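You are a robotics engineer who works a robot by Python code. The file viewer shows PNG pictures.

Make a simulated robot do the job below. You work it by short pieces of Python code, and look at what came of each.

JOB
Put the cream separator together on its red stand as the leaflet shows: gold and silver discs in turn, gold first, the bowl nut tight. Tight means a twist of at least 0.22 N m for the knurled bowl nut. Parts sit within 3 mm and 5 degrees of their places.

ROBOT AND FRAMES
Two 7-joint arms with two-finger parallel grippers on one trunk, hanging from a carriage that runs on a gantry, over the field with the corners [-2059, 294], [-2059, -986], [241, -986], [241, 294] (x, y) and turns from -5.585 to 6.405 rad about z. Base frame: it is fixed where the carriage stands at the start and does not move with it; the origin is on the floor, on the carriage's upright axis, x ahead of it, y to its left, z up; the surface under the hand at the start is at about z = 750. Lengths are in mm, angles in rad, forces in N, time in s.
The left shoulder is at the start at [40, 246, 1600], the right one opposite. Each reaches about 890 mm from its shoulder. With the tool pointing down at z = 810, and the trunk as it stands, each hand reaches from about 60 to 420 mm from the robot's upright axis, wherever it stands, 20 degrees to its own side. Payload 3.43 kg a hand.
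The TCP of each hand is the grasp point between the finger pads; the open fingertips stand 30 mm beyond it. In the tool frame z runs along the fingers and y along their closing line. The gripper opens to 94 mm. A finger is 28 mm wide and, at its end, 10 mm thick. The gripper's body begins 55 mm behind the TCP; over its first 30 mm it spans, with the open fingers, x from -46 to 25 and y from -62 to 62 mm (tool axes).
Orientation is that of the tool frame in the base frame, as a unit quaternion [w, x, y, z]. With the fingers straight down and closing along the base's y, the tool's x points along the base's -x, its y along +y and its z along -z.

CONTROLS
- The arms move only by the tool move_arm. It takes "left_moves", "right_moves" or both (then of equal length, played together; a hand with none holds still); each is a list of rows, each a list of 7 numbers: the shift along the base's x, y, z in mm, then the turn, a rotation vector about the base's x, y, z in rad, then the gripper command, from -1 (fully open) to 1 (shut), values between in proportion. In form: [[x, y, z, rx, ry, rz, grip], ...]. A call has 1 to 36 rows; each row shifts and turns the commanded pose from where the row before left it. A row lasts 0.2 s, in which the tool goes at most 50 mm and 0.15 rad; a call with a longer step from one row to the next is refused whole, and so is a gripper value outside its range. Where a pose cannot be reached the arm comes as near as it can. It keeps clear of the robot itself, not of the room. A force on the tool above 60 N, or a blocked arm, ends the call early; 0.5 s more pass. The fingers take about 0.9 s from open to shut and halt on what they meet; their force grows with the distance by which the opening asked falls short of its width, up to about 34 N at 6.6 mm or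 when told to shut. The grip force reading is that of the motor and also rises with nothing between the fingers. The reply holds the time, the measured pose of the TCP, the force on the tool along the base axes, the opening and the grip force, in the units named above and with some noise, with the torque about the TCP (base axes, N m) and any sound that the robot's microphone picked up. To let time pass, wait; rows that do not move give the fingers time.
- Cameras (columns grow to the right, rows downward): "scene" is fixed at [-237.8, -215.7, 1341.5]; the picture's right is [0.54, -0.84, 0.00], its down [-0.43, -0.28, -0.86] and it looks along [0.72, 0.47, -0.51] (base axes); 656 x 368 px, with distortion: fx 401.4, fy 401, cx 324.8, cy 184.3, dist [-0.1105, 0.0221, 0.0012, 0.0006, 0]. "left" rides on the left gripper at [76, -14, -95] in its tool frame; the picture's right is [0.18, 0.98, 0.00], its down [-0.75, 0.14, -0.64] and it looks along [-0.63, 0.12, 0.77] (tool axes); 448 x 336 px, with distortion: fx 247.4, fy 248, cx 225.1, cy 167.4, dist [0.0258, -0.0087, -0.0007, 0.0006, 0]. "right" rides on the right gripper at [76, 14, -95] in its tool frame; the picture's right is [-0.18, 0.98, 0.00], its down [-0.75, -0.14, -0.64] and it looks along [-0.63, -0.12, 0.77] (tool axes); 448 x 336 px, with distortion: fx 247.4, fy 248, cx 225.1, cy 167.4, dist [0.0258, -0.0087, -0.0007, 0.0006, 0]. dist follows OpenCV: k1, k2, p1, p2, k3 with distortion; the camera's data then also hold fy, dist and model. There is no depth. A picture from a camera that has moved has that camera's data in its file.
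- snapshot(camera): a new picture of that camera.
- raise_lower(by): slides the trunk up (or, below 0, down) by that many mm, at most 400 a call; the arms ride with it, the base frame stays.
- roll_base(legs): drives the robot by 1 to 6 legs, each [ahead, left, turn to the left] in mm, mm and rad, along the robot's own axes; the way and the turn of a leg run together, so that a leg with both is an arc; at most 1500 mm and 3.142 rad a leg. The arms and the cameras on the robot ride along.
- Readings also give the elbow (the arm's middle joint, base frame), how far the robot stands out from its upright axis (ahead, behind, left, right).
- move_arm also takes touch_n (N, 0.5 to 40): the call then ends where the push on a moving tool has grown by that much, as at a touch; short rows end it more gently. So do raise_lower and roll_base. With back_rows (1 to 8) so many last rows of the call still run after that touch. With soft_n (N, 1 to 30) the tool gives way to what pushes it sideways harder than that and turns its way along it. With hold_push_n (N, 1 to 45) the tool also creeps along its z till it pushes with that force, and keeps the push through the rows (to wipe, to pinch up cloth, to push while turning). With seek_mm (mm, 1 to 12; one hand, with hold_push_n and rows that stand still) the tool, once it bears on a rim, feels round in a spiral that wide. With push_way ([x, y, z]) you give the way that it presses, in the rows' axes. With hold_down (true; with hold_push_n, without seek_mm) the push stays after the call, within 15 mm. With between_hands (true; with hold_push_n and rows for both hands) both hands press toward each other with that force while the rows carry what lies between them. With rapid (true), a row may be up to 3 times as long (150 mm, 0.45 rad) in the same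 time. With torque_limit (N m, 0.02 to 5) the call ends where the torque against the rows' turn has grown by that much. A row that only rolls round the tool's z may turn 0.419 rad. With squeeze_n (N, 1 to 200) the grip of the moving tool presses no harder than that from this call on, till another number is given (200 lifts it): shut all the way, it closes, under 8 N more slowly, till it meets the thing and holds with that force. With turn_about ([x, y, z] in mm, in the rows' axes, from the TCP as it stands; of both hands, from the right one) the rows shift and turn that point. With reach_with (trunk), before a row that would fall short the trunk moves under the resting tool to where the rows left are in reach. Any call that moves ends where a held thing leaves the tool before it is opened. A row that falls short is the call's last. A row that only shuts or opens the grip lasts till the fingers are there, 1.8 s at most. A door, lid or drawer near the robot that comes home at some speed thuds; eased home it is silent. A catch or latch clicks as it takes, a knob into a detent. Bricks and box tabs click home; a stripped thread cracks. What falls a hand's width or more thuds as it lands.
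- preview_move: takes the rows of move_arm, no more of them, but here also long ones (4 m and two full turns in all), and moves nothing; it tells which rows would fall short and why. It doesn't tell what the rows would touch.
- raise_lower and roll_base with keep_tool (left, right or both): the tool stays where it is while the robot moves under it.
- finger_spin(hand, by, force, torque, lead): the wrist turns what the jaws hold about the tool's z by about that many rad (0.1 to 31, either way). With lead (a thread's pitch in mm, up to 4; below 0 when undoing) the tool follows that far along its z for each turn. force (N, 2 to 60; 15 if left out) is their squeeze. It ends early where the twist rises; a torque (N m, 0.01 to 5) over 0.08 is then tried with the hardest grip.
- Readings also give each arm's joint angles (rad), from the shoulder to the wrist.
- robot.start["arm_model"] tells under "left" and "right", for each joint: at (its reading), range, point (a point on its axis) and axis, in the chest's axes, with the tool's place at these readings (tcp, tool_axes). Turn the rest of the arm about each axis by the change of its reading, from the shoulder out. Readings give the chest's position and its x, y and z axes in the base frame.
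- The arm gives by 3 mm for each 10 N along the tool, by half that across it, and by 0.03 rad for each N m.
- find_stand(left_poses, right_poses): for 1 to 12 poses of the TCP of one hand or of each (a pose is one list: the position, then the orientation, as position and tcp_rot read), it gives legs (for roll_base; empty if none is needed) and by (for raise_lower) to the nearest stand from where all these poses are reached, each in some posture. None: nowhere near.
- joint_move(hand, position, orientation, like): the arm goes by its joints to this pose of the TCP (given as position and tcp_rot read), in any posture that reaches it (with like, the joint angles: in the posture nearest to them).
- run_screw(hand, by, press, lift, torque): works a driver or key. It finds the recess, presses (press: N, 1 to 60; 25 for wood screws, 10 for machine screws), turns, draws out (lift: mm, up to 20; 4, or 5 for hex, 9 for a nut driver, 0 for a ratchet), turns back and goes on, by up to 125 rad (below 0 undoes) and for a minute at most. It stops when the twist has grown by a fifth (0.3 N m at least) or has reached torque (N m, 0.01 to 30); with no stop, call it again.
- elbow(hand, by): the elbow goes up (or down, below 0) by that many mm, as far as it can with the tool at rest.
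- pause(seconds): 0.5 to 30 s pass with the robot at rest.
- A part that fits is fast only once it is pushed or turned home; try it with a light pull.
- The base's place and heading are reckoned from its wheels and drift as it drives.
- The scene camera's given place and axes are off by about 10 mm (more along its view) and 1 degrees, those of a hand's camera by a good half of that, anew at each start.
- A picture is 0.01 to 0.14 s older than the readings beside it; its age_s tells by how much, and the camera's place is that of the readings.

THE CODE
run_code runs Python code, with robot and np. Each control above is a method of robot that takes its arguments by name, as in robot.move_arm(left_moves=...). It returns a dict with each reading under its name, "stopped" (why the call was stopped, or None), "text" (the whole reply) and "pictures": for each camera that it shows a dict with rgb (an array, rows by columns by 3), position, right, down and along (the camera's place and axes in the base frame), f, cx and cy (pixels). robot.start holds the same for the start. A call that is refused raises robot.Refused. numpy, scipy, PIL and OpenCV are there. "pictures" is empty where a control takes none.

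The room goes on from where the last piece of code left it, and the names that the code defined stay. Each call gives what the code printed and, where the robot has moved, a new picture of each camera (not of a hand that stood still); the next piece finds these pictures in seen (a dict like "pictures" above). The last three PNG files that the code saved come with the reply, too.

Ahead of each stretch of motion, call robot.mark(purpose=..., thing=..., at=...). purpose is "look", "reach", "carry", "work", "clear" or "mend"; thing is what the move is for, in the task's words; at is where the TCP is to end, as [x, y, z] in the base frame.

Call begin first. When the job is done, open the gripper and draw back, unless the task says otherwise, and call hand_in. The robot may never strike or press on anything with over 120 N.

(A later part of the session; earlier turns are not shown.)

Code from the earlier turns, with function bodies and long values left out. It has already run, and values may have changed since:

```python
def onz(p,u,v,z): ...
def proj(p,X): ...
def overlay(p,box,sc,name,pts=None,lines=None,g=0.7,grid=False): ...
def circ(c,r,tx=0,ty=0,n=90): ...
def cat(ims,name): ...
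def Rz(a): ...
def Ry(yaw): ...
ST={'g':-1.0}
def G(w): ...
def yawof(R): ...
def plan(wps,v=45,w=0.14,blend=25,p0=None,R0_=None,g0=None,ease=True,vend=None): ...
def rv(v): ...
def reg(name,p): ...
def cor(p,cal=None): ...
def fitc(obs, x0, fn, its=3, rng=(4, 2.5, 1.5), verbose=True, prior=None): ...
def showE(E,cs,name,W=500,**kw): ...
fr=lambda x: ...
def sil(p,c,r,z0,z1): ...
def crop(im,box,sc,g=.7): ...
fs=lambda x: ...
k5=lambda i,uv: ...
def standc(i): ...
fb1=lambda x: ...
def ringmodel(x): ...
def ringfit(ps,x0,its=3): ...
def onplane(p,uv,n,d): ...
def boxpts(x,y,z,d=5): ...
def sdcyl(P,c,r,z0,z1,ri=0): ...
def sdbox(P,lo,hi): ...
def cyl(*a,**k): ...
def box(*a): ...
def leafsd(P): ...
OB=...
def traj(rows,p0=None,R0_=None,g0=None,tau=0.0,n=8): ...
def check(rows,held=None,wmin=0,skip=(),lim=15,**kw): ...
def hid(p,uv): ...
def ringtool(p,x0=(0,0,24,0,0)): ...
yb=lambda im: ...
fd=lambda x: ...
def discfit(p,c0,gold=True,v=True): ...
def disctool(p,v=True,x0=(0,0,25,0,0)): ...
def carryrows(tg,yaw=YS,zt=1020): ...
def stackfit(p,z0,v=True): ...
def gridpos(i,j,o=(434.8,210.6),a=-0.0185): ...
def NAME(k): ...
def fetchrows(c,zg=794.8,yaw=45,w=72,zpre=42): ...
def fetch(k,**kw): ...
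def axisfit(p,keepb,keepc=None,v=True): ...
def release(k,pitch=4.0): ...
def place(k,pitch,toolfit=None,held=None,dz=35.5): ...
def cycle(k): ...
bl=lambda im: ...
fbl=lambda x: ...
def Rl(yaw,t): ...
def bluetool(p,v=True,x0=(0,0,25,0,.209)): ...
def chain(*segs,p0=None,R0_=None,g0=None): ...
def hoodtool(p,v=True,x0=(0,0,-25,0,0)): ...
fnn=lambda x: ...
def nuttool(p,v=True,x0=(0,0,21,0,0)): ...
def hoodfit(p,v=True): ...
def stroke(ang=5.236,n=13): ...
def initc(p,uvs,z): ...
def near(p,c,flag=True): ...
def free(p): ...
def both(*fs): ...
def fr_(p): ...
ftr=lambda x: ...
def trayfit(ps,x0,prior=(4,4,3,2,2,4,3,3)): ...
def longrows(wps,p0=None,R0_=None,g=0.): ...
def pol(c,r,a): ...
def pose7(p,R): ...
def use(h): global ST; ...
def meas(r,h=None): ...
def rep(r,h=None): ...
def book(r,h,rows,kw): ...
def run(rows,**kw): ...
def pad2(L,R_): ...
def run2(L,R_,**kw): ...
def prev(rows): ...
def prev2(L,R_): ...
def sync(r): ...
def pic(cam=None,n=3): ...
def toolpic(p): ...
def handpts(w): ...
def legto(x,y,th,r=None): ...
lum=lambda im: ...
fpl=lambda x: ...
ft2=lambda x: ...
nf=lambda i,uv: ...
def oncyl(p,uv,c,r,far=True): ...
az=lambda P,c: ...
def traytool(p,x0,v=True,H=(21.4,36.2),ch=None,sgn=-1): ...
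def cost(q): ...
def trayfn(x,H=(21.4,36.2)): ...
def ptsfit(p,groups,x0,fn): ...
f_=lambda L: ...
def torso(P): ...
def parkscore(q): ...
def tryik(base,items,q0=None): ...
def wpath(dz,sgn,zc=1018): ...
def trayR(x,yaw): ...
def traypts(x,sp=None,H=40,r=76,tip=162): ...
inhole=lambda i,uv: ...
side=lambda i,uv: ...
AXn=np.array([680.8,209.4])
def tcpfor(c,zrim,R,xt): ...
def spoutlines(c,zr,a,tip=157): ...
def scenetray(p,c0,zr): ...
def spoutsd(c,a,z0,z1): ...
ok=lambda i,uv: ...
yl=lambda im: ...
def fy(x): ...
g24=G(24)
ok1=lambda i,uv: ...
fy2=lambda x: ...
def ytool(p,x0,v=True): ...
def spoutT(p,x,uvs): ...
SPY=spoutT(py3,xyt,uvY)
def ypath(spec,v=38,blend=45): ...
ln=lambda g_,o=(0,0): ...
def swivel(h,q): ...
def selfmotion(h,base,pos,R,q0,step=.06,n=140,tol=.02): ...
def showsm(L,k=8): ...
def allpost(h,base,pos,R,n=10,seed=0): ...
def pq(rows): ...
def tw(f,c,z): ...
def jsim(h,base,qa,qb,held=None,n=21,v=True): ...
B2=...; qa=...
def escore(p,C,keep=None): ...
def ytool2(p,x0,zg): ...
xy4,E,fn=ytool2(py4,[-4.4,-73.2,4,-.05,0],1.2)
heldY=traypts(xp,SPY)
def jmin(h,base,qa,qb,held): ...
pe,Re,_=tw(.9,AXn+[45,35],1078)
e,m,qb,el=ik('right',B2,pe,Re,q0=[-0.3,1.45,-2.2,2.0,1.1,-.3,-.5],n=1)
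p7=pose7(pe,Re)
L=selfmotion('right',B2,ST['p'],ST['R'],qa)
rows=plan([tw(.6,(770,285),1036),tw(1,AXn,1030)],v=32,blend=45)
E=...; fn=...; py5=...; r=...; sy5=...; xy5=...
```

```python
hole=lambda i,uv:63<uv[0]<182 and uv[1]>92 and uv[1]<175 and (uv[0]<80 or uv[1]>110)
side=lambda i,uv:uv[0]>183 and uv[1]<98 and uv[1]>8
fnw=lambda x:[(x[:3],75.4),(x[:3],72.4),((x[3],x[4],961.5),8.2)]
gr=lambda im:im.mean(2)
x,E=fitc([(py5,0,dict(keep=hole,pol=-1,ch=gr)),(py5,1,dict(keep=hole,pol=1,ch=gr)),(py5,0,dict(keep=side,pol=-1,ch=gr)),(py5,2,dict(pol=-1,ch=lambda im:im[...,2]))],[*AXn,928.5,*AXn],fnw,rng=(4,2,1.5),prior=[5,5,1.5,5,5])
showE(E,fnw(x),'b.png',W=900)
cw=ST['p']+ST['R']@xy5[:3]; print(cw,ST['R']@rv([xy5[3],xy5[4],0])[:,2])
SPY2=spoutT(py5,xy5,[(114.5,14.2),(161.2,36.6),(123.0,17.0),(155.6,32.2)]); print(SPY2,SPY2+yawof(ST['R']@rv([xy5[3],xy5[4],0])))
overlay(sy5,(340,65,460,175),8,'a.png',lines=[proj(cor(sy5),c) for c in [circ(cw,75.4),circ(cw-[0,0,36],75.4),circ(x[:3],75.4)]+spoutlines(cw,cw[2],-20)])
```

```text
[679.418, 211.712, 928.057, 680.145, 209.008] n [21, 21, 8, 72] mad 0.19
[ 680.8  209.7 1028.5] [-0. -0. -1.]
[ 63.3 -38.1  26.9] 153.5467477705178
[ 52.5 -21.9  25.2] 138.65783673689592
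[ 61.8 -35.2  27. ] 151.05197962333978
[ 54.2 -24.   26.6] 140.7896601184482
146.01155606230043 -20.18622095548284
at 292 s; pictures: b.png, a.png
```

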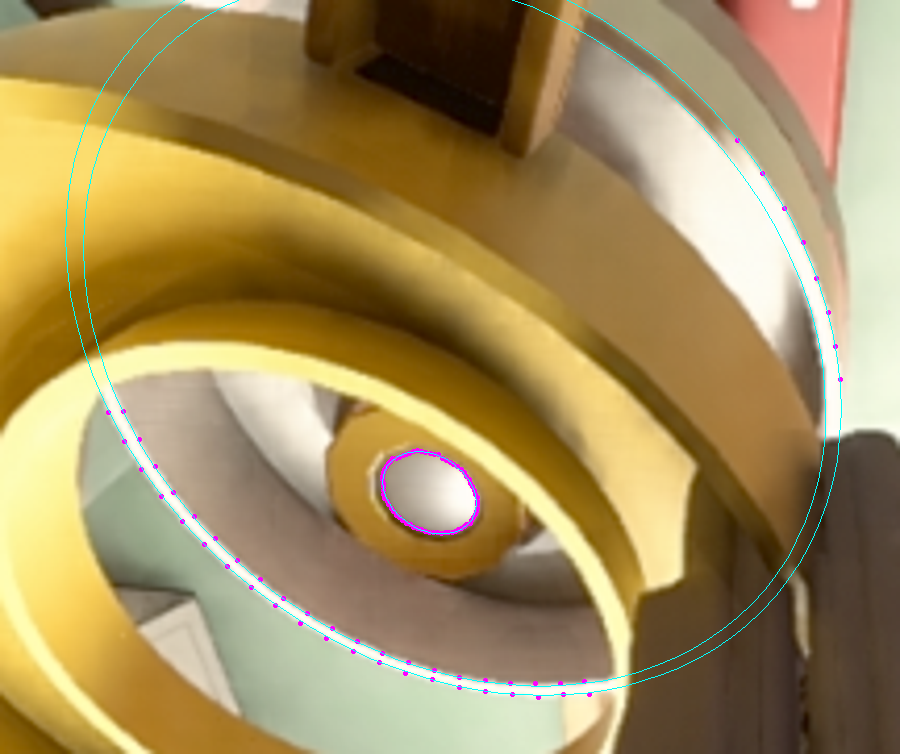

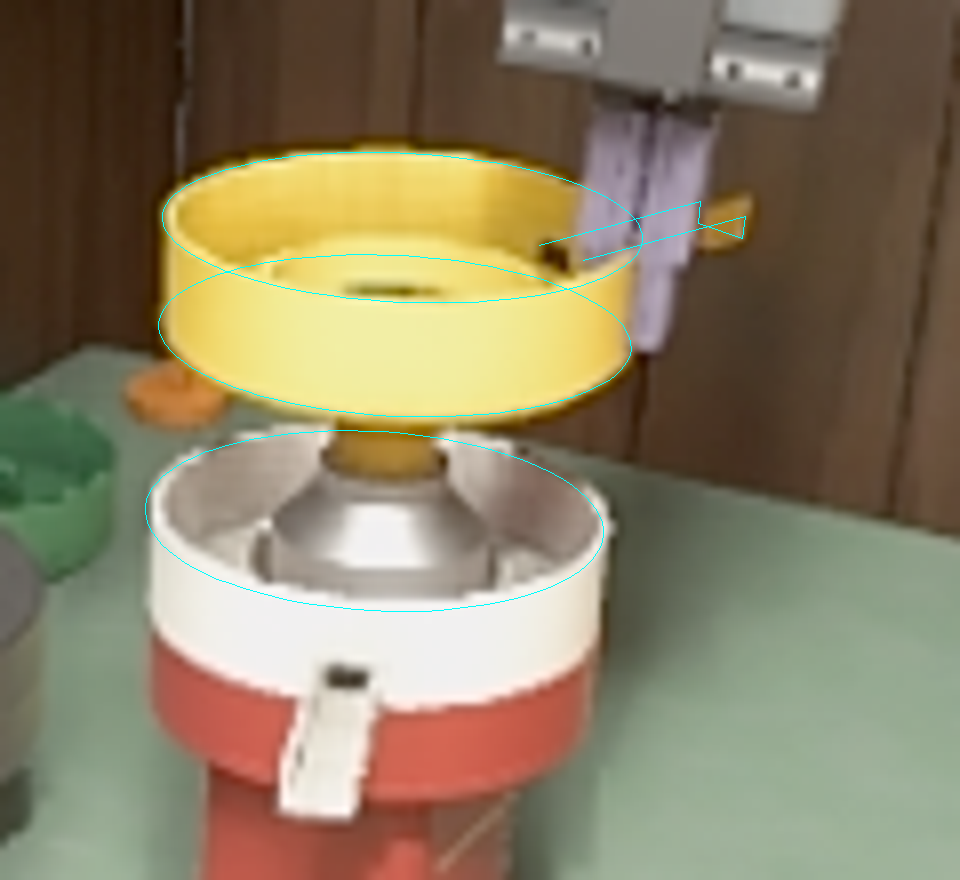

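```python
xp=(xy4+xy5)/2; xt=xp[:3]; AXy=np.array([679.9,210.8]); yY=-20.2-146.08+360; Rw=trayR(xp,yY)
W=[(tcpfor(AXy,1005,Rw,xt),Rw,1.),(tcpfor(AXy,973.5,Rw,xt),Rw,1.)]
rows=plan(W,v=20,blend=10); print(len(rows),check(rows,held=traypts(xp,SPY),lim=8))
if prev(rows):
    r=run(rows)
    py6=reg('py6',pic('right',5)); sy6=reg('sy6',pic('scene',8)); xy6,E,fn=ytool(py6,xy5)
    cw=ST['p']+ST['R']@xy6[:3]; print(cw)
    C=[circ((*AXy,928.5),75.4),circ((*AXy,948.7),21),circ((*AXy,961.5),8.2)]
    overlay(py6,(0,0,300,260),3.6,'b.png',lines=[proj(cor(py6),c) for c in C])
    cat([crop(sy6['rgb'],(345,90,435,180),11,g=1)],'a.png')
```

```text
('held', 'white') (4.0, 4, [701.0, 140.0, 975.0])
4 4.0
every row is in reach
r t 293.0 stop None tcp [701.3 140.2 974.7] yaw -166.4 zax [-0.012, 0.065, -0.998] F [-0.1, 1.2, -0.9] T [-0.09, 0.0, -0.03] w 5.5 gf 33.7 q [-0.42, 1.32, -2.07, 1.87, 1.08, -0.37, -0.41] elbow [798.0, 350.1, 1387.8] chest 1480.4
  err [-0.3 -0.8 -0. ] [0.0018, -0.001, -0.0031]
[-4.318, -73.059, 5.976, -0.065, -0.001] n [12, 11, 11, 62, 58] mad 0.19
[679.9 210.4 973.6]
at 293 s; pictures: scene, right, b.png, a.png
```

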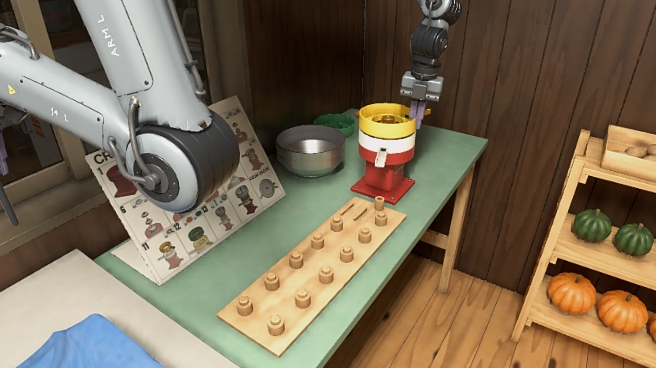

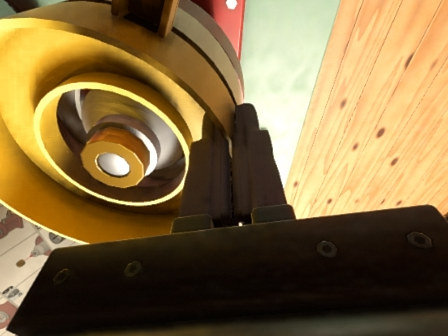

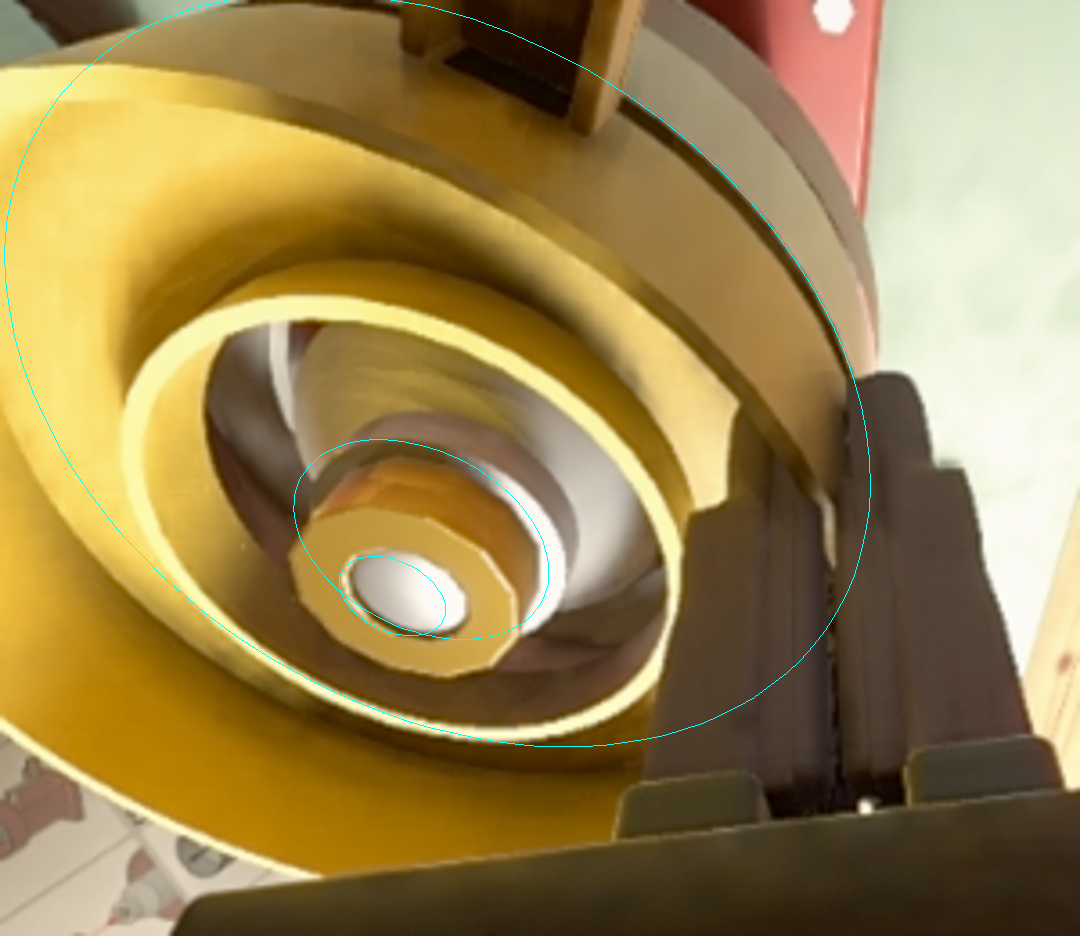

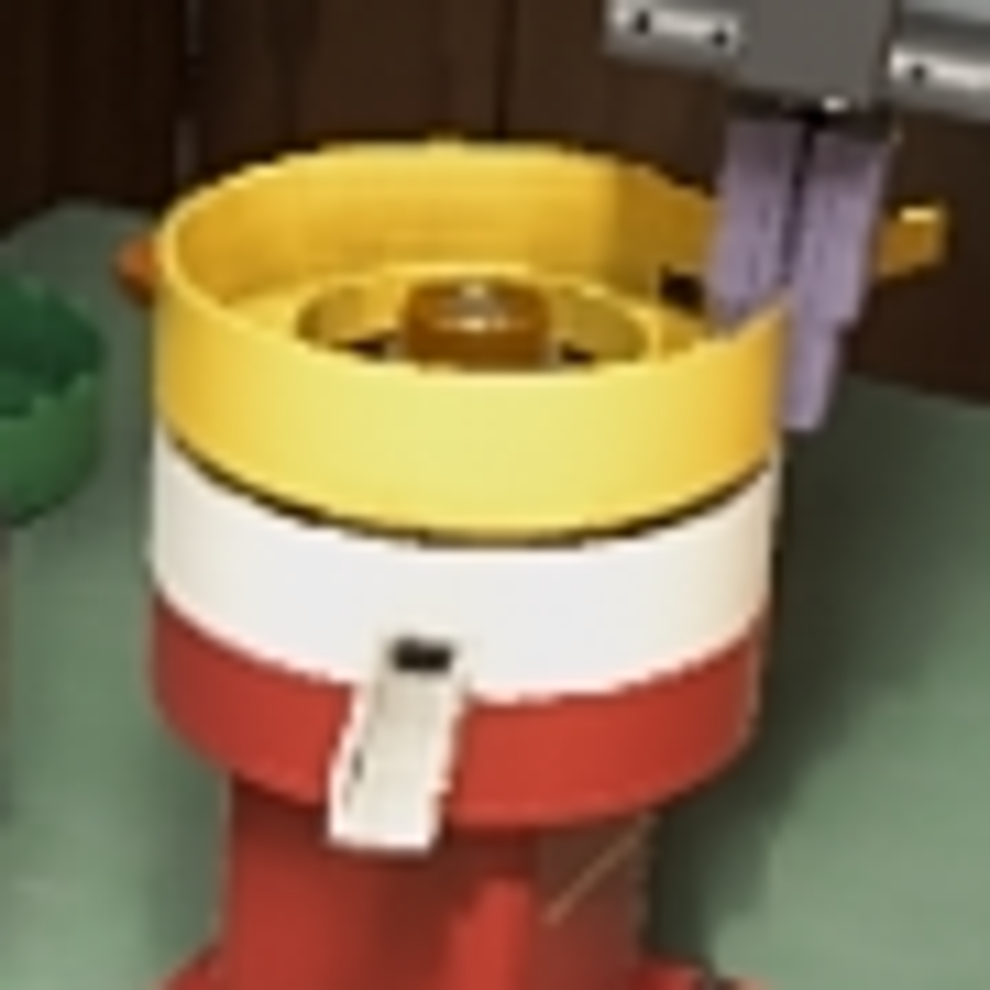

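```python
rows=[[.15,-.3,-4,0,0,0,1.],[.15,-.3,-3,0,0,0,1.]]+[[0,0,-1.5,0,0,0,1.]]*6
r=run(rows,touch_n=4)
py7=reg('py7',pic('right',5)); sy7=reg('sy7',pic('scene',8)); xy7,E,fn=ytool(py7,xy6)
cw=ST['p']+ST['R']@np.array(xy7[:3]); print(cw, np.round(ST['R']@rv([xy7[3],xy7[4],0])[:,2],3).tolist())
overlay(py7,(0,0,300,260),3.6,'b.png',lines=[proj(cor(py7),circ((*cw[:2],z),r_)) for z,r_ in((948.7,21),(961.5,8.2))])
cat([crop(sy7['rgb'],(345,90,435,180),11,g=1)],'a.png')
```

```text
r t 294.5 stop stopped in row 5 (right hand): the force on the tool changed by as much as was asked; the  tcp [701.3 140.  966.7] yaw -166.5 zax [-0.015, 0.067, -0.998] F [-0.8, 0.7, 0.5] T [-0.03, 0.1, -0.04] w 5.5 gf 34.0 q [-0.42, 1.31, -2.06, 1.85, 1.07, -0.38, -0.39] elbow [796.1, 349.1, 1383.2] chest 1480.4
  err [-0.4  0.4  8. ] [0.0021, 0.0031, -0.0014]
[-4.254, -73.112, 5.846, -0.064, -0.002] n [14, 11, 11, 62, 58] mad 0.19
[680.  210.3 965.9] [-0.002, 0.004, -1.0]
at 294 s; pictures: scene, right, b.png, a.png
```

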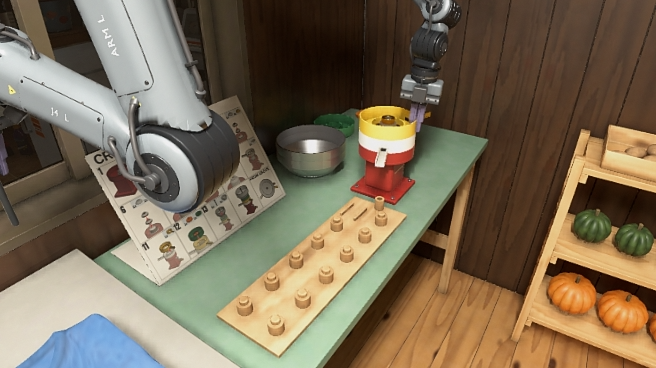

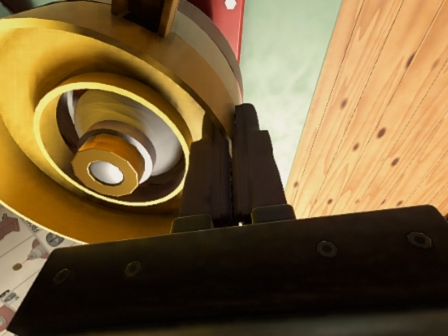

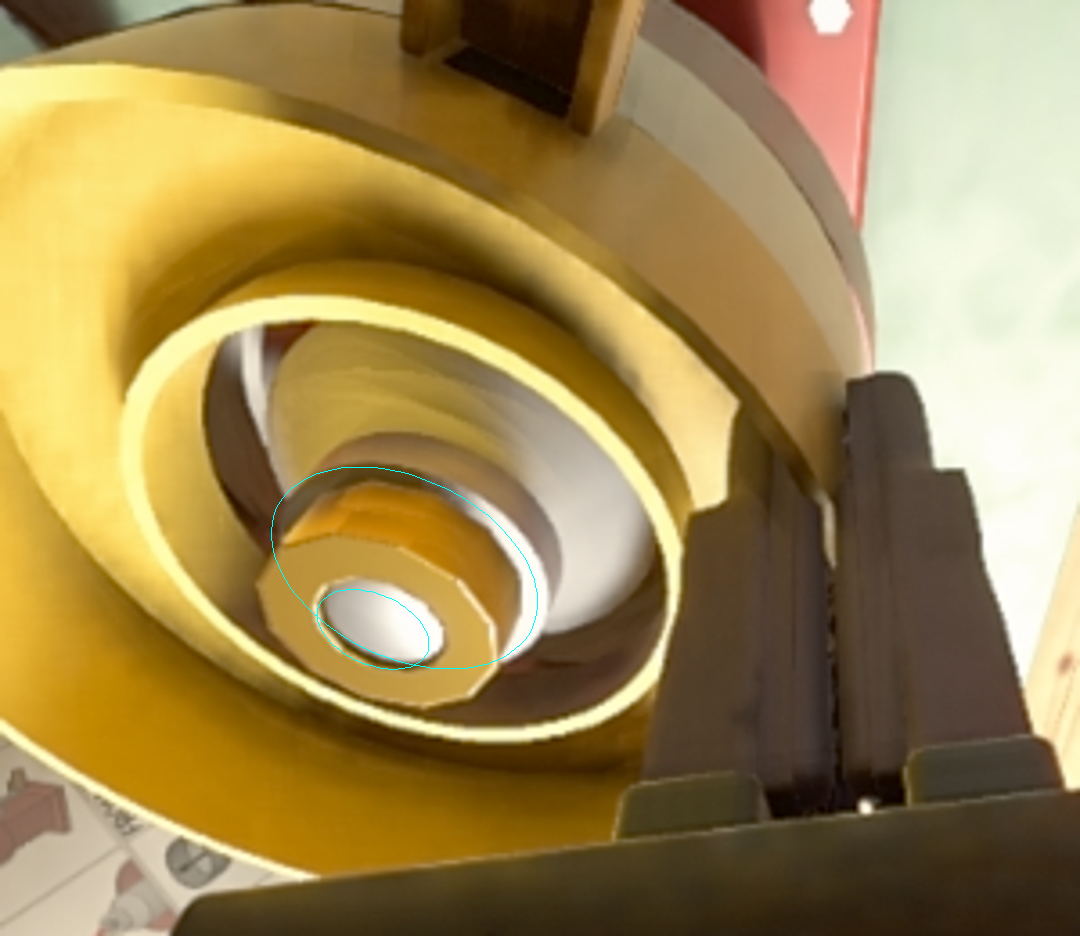

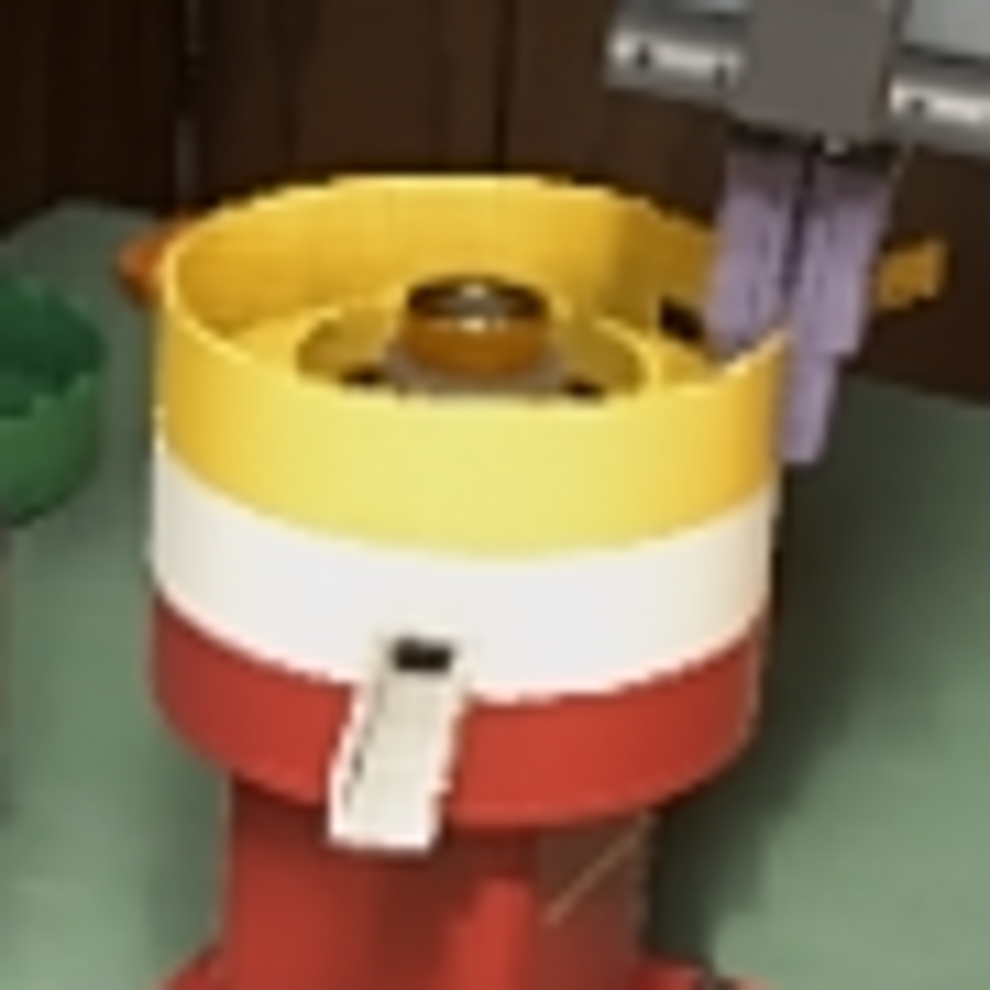

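```python
AXs=np.array([680.3,209.8])
OB['yellow']=cyl(AXs,75.5,929,966,ri=72.3); OB['yfloor']=cyl(AXs,75,929,934,ri=42); OB['yin']=cyl(AXs,45,929,945,ri=42); OB['yspout']=spoutsd(AXs,-20.2,929,944)
p=ST['p']; go=G(22); R=ST['R']
rows=[[0,0,0,0,0,0,go]]+plan([(p+R@[0,0,-42],R,go),(p+[8,0,62],Ry(192),go),((750,175,1040),Ry(186),go)],v=32,blend=16,g0=go)
print(len(rows),check(rows[1:],g0=go,lim=12))
GC=np.array([935.,543.]); gg=np.r_[pol(GC,73.5,235),792.5]
rows2=plan([((850,360,990),Ry(160),g24),(gg+[0,0,45],Ry(145),g24)],v=42,blend=60,p0=np.array([750,175,1040.]),R0_=Ry(186),g0=go)
print(pq(rows+rows2+[[0,0,-22.5,0,0,0,g24]]*2))
if prev(rows):
    robot.mark(purpose='clear',thing='yellow spout',at=[750,175,1040])
    r=run(rows)
    py8=reg('py8',pic('right',5)); sy8=reg('sy8',pic('scene',8))
    overlay(py8,(0,0,448,260),2.6,'b.png')
    cat([crop(sy8['rgb'],(345,90,435,180),11,g=1)],'a.png')
```

```text
('finger', 'yfloor') (3.8, 1, [701.0, 140.0, 967.0])
    ('finger', 'yin') (4.8, 1, [701.0, 140.0, 967.0])
    ('finger', 'yellow') (6.2, 1, [701.0, 140.0, 967.0])
    ('finger', 'white') (8.9, 1, [701.0, 140.0, 967.0])
6 3.8
OK
every row is in reach
r t 296.5 stop None tcp [ 750.3  175.3 1039.8] yaw -174.0 zax [0.004, 0.0, -1.0] F [0.2, -0.2, 0.9] T [-0.01, 0.02, 0.02] w 21.5 gf 0.1 q [-0.42, 1.63, -2.05, 2.04, 0.93, -0.24, -0.23] elbow [804.7, 394.3, 1476.9] chest 1480.4
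  err [ 0.8  0.7 -0.4] [0.0005, -0.0073, -0.0003]
at 296 s; pictures: scene, right, b.png, a.png
```

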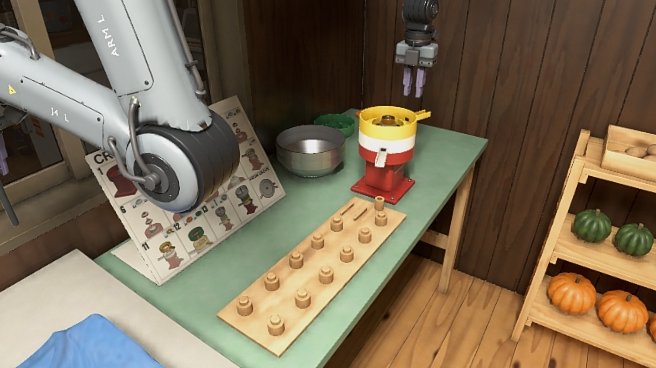

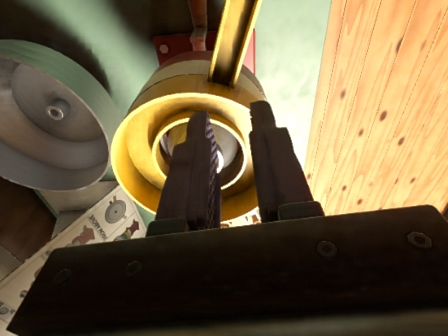

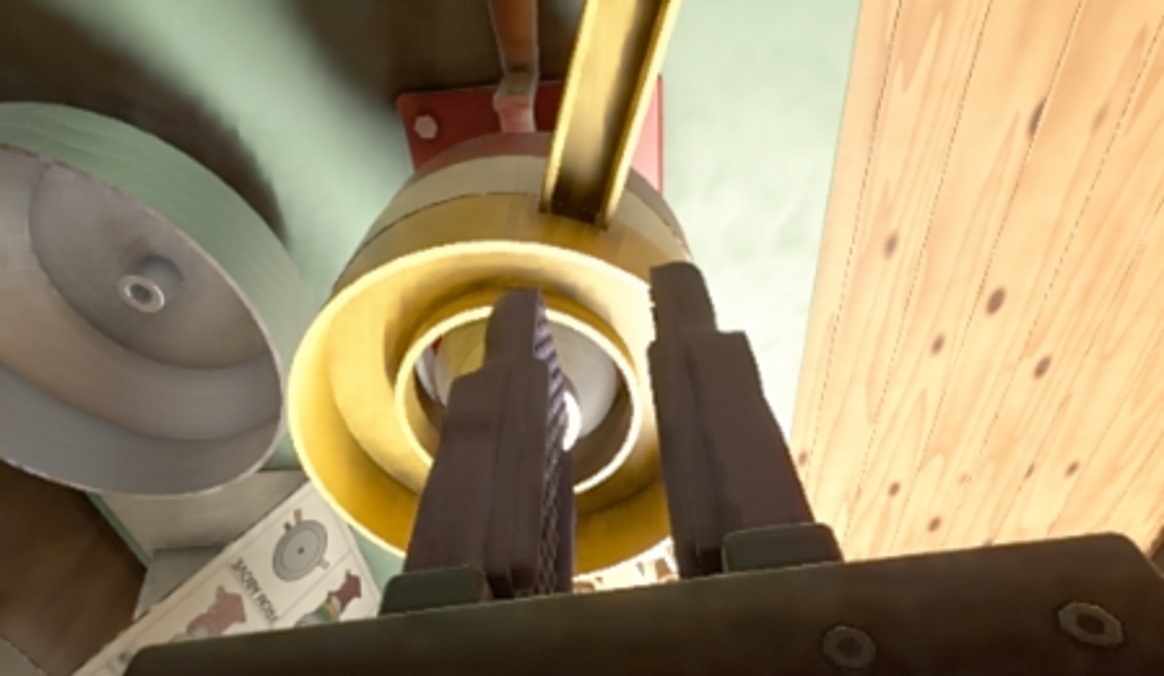

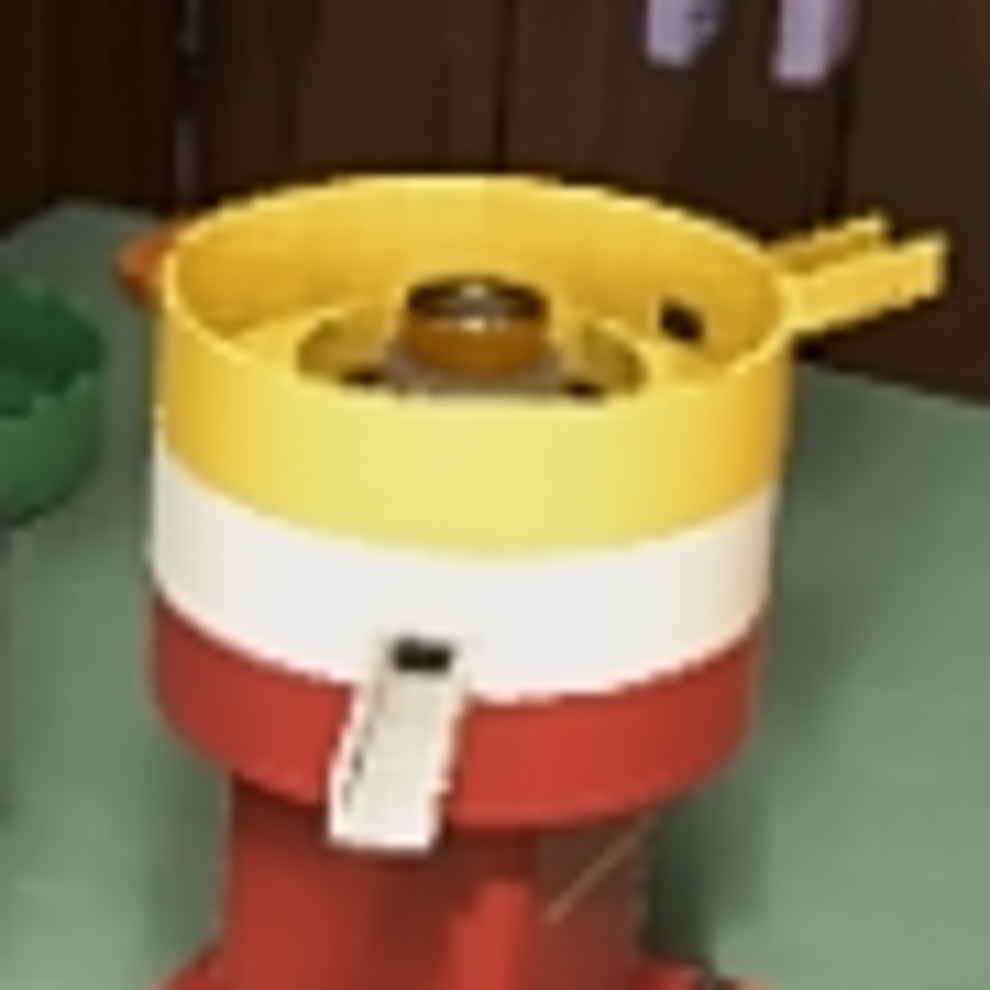

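```python
nf=lambda i,uv:not(152<uv[0]<224 and uv[1]>108) and not(uv[0]>246 and uv[1]>98) and uv[1]<215
ns=lambda i,uv:not(204<uv[0]<250)
fn=lambda x:[(x[:3],75.4,x[3],x[4]),(x[:3],72.4,x[3],x[4]),((x[0],x[1],x[5]),75.4),((x[0],x[1],x[6]),75.4),(x[:3]-21.4*rv([x[3],x[4],0])[:,2],41.9,x[3],x[4])]
x,E=fitc([(py8,0,dict(keep=nf)),(py8,1,dict(keep=both(nf,near(py8,AXs)))),(py8,2,dict(keep=both(ns,near(py8,AXs)))),(py8,3,dict(keep=both(ns,near(py8,AXs)))),(py8,4,dict(keep=nf))],[*AXs,965,0,0,929,893.5],fn,rng=(2.5,1.5,1.2),prior=[4,4,3,.03,.03,3,3])
showE(E,fn(x),'b.png',W=1000)
q_=cor(py8); f=lambda u,v:(u/2.6-.5,v/2.6-.5)
a=[onz(q_,*f(*uv),940.5) for uv in[(545,205),(587,2),(603,220),(672,2)]]
print('spout',np.degrees(np.arctan2(*(a[1]-a[0])[1::-1])),np.degrees(np.arctan2(*(a[3]-a[2])[1::-1])),[round(np.degrees(np.arctan2(*((a[i]+a[i+2])/2-x[:3])[1::-1])),1) for i in(0,1)])
b=[onz(q_,*f(*uv),760) for uv in[(404,94),(660,74),(662,78),(663,188)]]
print('plate',np.degrees(np.arctan2(*(b[0]-b[1])[1::-1])),np.degrees(np.arctan2(*(b[2]-b[3])[1::-1])))
cat([crop(py8['rgb'],(120,30,280,120),7)],'a.png')
```

```text
[678.752, 209.487, 964.633, -0.006, 0.009, 926.715, 890.791] n [34, 20, 18, 18, 23] mad 0.17
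spout -18.636716254985824 -21.066285456854693 [np.float64(-20.4), np.float64(-20.2)]
plate 89.37876266965338 0.5008718107308564
at 296 s; pictures: b.png, a.png
```

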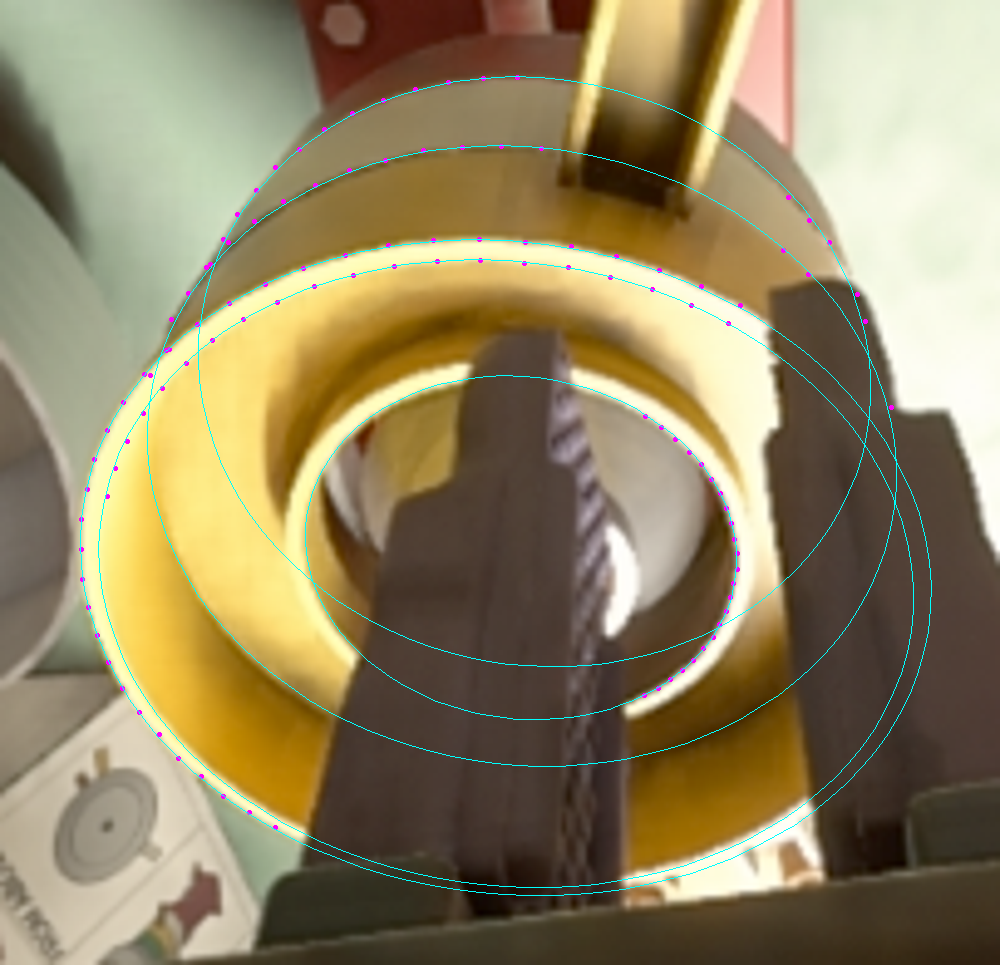

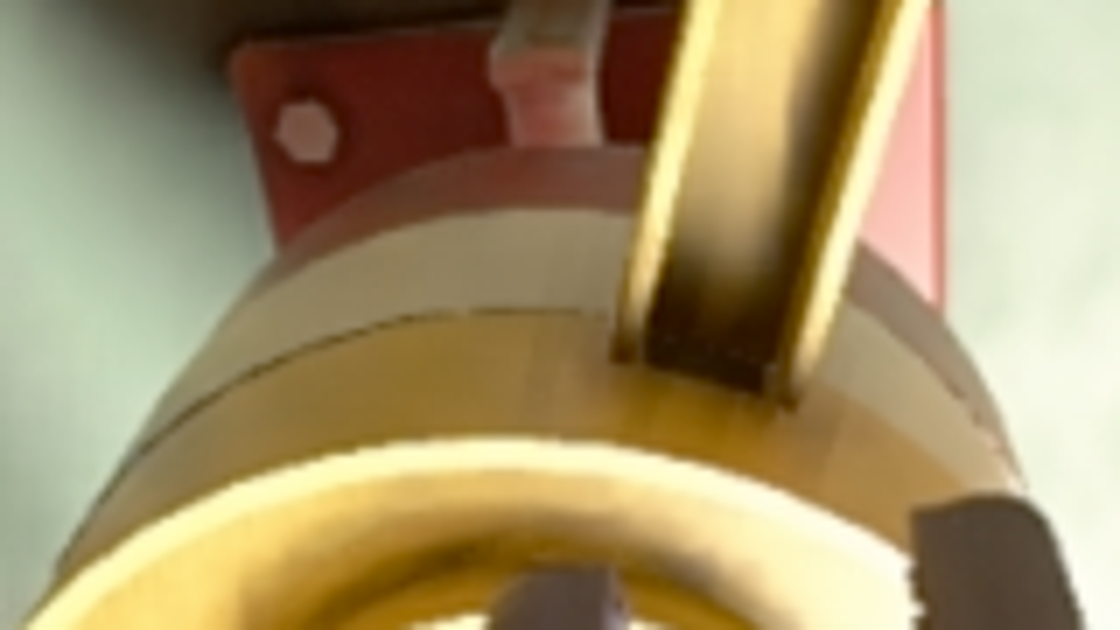

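```python
OB['green']=cyl(GC,75.5,750,790,ri=72)
rows=plan([((840,350,1000),Ry(162),g24),(gg+[0,0,48],Ry(145),g24)],v=42,blend=60); print(len(rows),check(rows,lim=25))
if prev(rows):
    robot.mark(purpose='reach',thing='green cup',at=gg.round(1).tolist())
    r=run(rows)
    pg1=reg('pg1',pic('right',6))
    overlay(pg1,(0,0,448,260),2.6,'b.png',lines=[proj(cor(pg1),circ((*GC,789),75.2))])
```

```text
('finger', 'green') (22.4, 11, [893.0, 483.0, 841.0])
11 22.4
every row is in reach
r t 299.3 stop None tcp [892.6 482.4 840.5] yaw 145.0 zax [-0.002, 0.003, -1.0] F [-0.2, 0.6, -0.6] T [0.02, -0.03, -0.03] w 23.5 gf 0.1 q [0.01, 1.33, -1.4, 1.07, -0.18, 0.25, 0.74] elbow [781.7, 416.2, 1369.0] chest 1480.4
  err [-0.6 -0.9 -0. ] [0.0051, 0.0031, -0.0013]
at 299 s; pictures: scene, right, b.png
```

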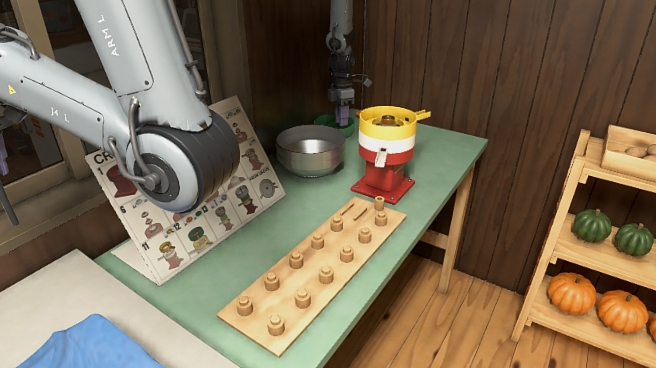

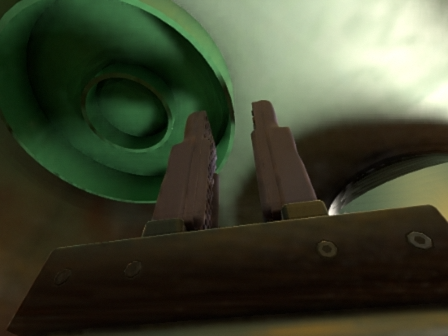

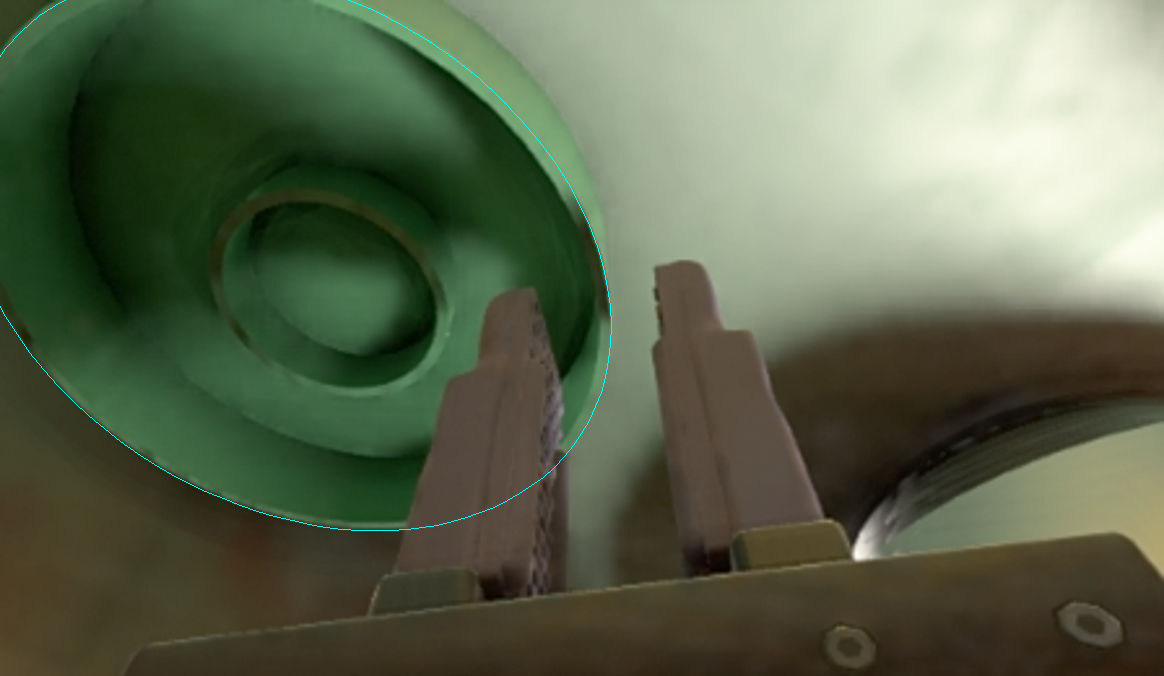

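```python
pg1['rgb0']=pg1['rgb']; okg=lambda i,uv:(uv[0]<150 or uv[1]<105 or uv[0]>222) and uv[1]<238-uv[0]*.11
fg=lambda x:[((x[0],x[1],x[2]),75.2),((x[0],x[1],x[2]),x[3]),((x[0],x[1],x[4]),x[5]),((x[0],x[1],x[4]),x[6]),((x[0],x[1],x[7]),x[3]),((x[0],x[1],x[8]),75.2)]
f=lambda u,v:(u/2.6-.5,v/2.6-.5)
x0=ptsfit(pg1,{0:[f(*a) for a in[(0,305),(150,458),(370,529),(610,320),(0,55)]],1:[f(*a) for a in[(370,20),(470,95),(560,195)]],2:[f(*a) for a in[(210,268),(305,189),(350,396),(447,310)]],3:[f(*a) for a in[(222,272),(305,203),(350,387),(437,310)]],4:[f(*a) for a in[(72,160),(230,405),(380,456)]],5:[f(*a) for a in[(450,2),(540,85),(590,175)]]},[*GC,789,72.2,770,30,27,757,754],fg)
xg,E=fitc([(pg1,0,dict(keep=both(okg,near(pg1,GC,False)),thr=2)),(pg1,1,dict(keep=both(okg,near(pg1,GC)),thr=2)),(pg1,2,dict(keep=okg,thr=2)),(pg1,3,dict(keep=okg,thr=2)),(pg1,4,dict(keep=both(okg,near(pg1,GC,False)),thr=2)),(pg1,5,dict(keep=both(okg,near(pg1,GC)),thr=2))],x0,fg,rng=(1.5,1.5,1.2),prior=[3,3,3,1,4,2,2,4,4])
showE(E,fg(xg),'b.png',W=1000,g=.5)
```

```text
[935.532, 543.207, 788.035, 72.405, 773.697, 31.049, 27.955, 754.893, 748.625] rms 0.54
[935.558, 542.954, 788.228, 72.449, 773.999, 31.066, 28.083, 755.985, 750.221] n [19, 21, 46, 52, 19, 17] mad 0.10
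at 299 s; pictures: b.png
```

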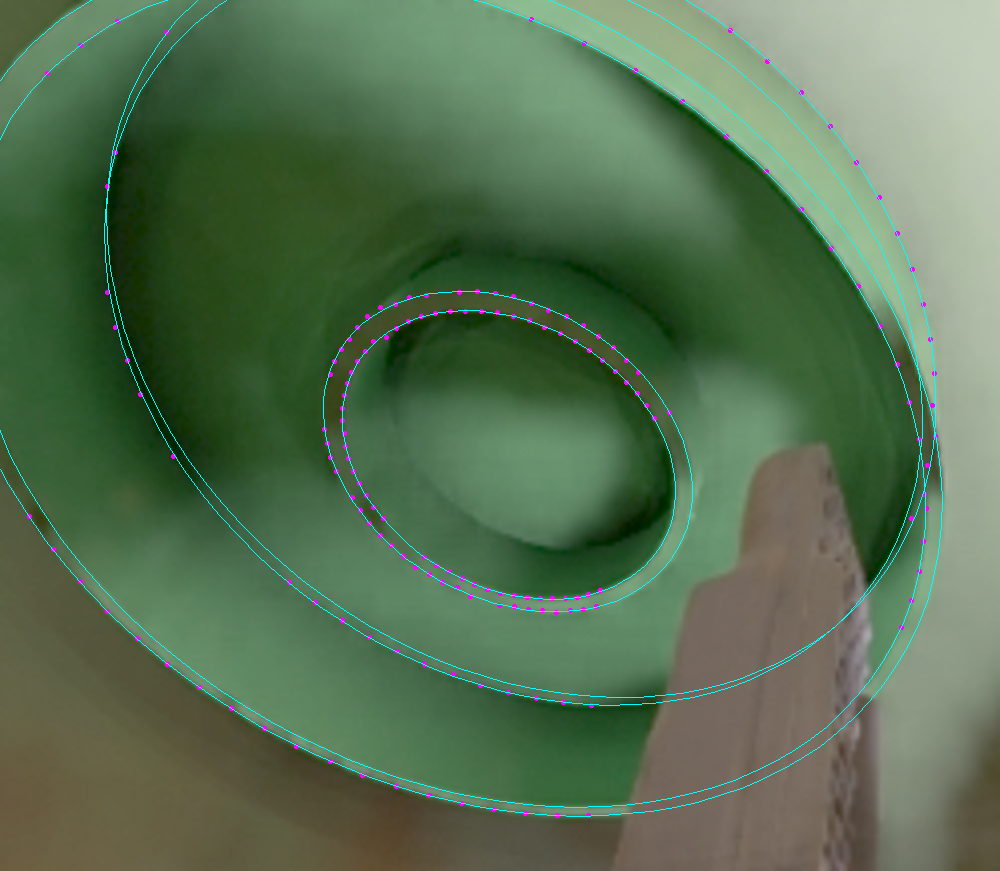

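```python
GC=np.array(xg[:2]); OB['green']=cyl(GC,75.3,750,788.5,ri=72.3); OB['gfloor']=cyl(GC,75,750,756.5); OB['gin']=cyl(GC,31,750,774)
Rg=Ry(145); gg=np.r_[GC,792.5]-Rg@np.array([-4.2,-73.3,0])
rows=plan([(gg+[0,0,30],Rg,g24),(gg,Rg,g24)],v=18,blend=6); print(gg,len(rows),check(rows,lim=10))
if prev(rows):
    r=run(rows)
    if not r['stopped'] and abs(r['right_force'][2])<2.5:
        pg2=reg('pg2',pic('right',4))
        r=run([[0,0,0,0,0,0,1.]])
        pg3=reg('pg3',pic('right',6))
        cat([crop(p_['rgb'],(0,0,280,250),2.3,g=.55) for p_ in(pg2,pg3)],'b.png')
```

```text
('finger', 'gfloor') (6.0, 4, [897.0, 481.0, 792.0])
    ('finger', 'green') (8.1, 4, [897.0, 481.0, 792.0])
[897.  480.5 792.5] 4 6.0
every row is in reach
r t 300.6 stop None tcp [897.1 480.3 792.7] yaw 145.0 zax [0.001, -0.001, -1.0] F [-0.3, -0.1, -0.5] T [-0.01, 0.03, 0.0] w 23.5 gf 0.1 q [0.04, 1.13, -1.41, 0.78, -0.2, 0.34, 0.69] elbow [751.8, 413.6, 1306.8] chest 1480.4
  err [ 0.4 -0.4  0.5] [-0.003, -0.0028, -0.0008]
r t 301.3 stop None tcp [897.2 480.2 792.8] yaw 145.0 zax [0.002, -0.002, -1.0] F [0.1, 1.2, 0.6] T [0.02, 0.0, 0.03] w 5.4 gf 33.4 q [0.04, 1.13, -1.41, 0.78, -0.2, 0.34, 0.69] elbow [752.5, 413.8, 1310.3] chest 1480.4
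  err [ 0.2 -0.2  0.3] [-0.0014, -0.0015, 0.0002]
at 301 s; pictures: scene, right, b.png
```

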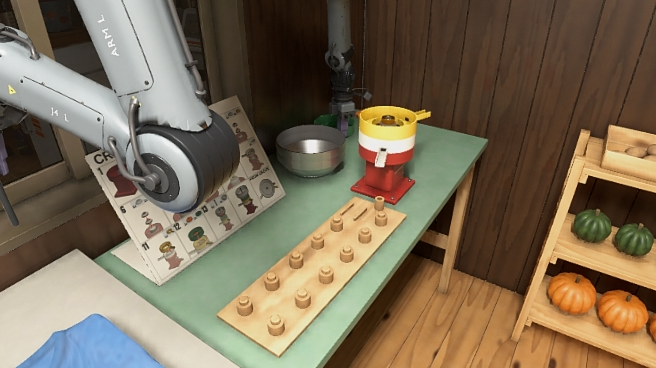

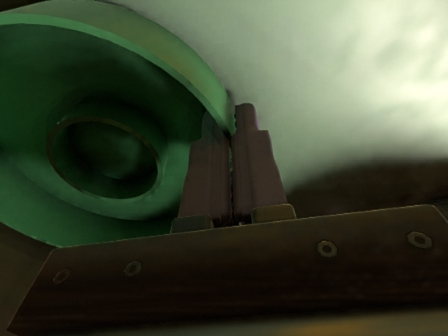

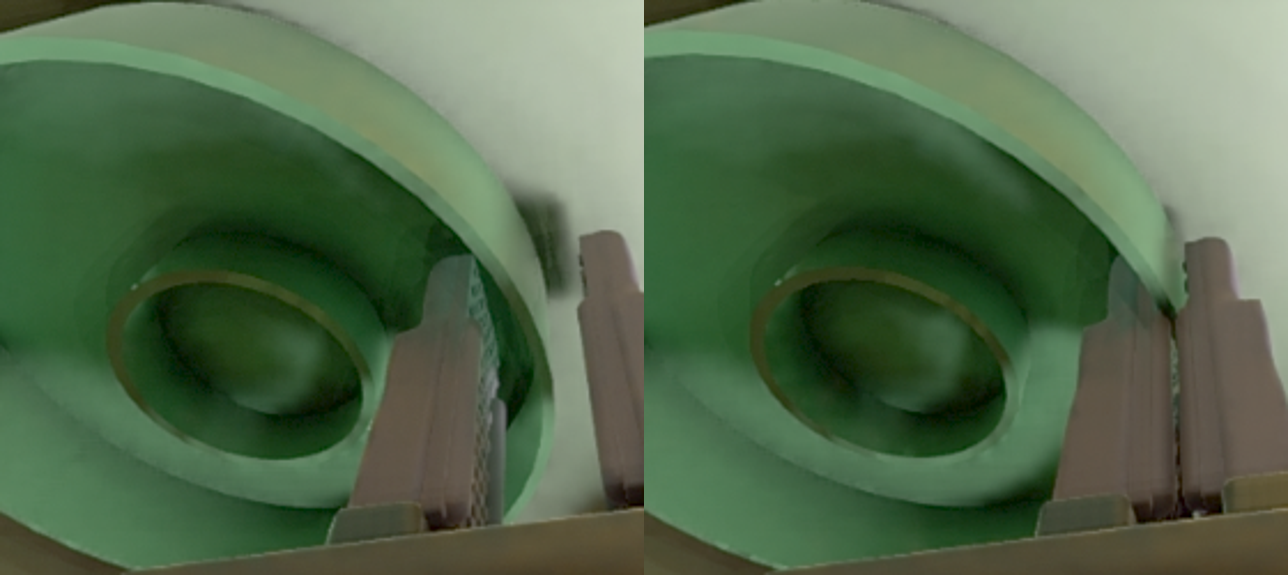

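```python
def gfn(x):
    nn=rv([x[3],x[4],0])[:,2]; return [(x[:3],75.3,x[3],x[4]),(x[:3],72.4,x[3],x[4]),(x[:3]+14.2*nn,31.06,x[3],x[4]),(x[:3]+14.2*nn,28.08,x[3],x[4]),(x[:3]+HG*nn,75.3,x[3],x[4])]
HG=36.5
def gtool(p,x0,search=False,v=True):
    T=toolpic(p); ok=lambda i,uv:(uv[0]<172 or uv[1]<100) and uv[1]<246-uv[0]*.11; x=np.array(x0,float)
    if search:
        best=[]
        for tx in np.arange(-.13,.021,.01):
          for ty in(-.02,0,.02):
            for dx in(-1,0,1):
              for dz in(-1.5,0,1.5):
                y=np.array([x0[0]+dx,-73.2-tx*8,x0[2]+(x0[3]-tx)*73+dz,tx,ty]); best.append((sum(escore(T,circ(*c,n=73),ok) for c in gfn(y)[:4]),y))
        x=max(best,key=lambda b:b[0])[1]
    obs=[(T,0,dict(keep=ok,thr=2)),(T,1,dict(keep=both(ok,near(T,x)),thr=2)),(T,2,dict(keep=ok,thr=2)),(T,3,dict(keep=ok,thr=2))]
    return fitc(obs,x,gfn,rng=(2,1.5,1.2),verbose=v,prior=[4,2,4,.05,.05])
xg3,E=gtool(pg3,[-4,-73.3,3.5,0,0],search=True); showE(E,gfn(xg3),'a.png',W=800,g=.55)
for k in('green','gfloor','gin'): OB.pop(k,None)
xp=xg3+np.array([0,0,4.5,-.062,0]); xt=xp[:3]; y0=145; yG=195; c0=GC
W=[(ST['p']+[0,0,30],ST['R'],1.)]
for f_,g_,z in[(.2,.1,900),(.5,.38,985),(.8,.68,1036),(1,1,1026)]:
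    R=trayR(xp,y0+f_*(yG-y0)); c=c0[:2]+g_*(AXs-c0[:2]); W.append((np.r_[c-(R@xt)[:2],z],R,1.))
rows=plan(W,v=40,blend=45); heldG=traypts(xp,None); print(len(rows),W[-1][0],check(rows,held=heldG,lim=30,skip=('table',)))
print(pq(rows+[[0,0,-25,0,0,0,1.]]))
```

```text
[-2.916, -72.923, 3.219, 0.002, -0.004] n [14, 12, 63, 62] mad 0.10
    ('held', 'yellow') (14.2, 11, [780.0, 259.0, 1023.0])
    ('held', 'wall') (17.6, 1, [897.0, 480.0, 793.0])
    ('held', 'bowl4') (19.0, 14, [715.0, 159.0, 1027.0])
    ('held', 'spindle') (19.4, 14, [718.0, 164.0, 1028.0])
    ('finger', 'yellow') (29.7, 14, [702.0, 140.0, 1026.0])
14 [ 702.1  139.8 1026. ] 14.2
OK
at 301 s; pictures: scene, a.png
```

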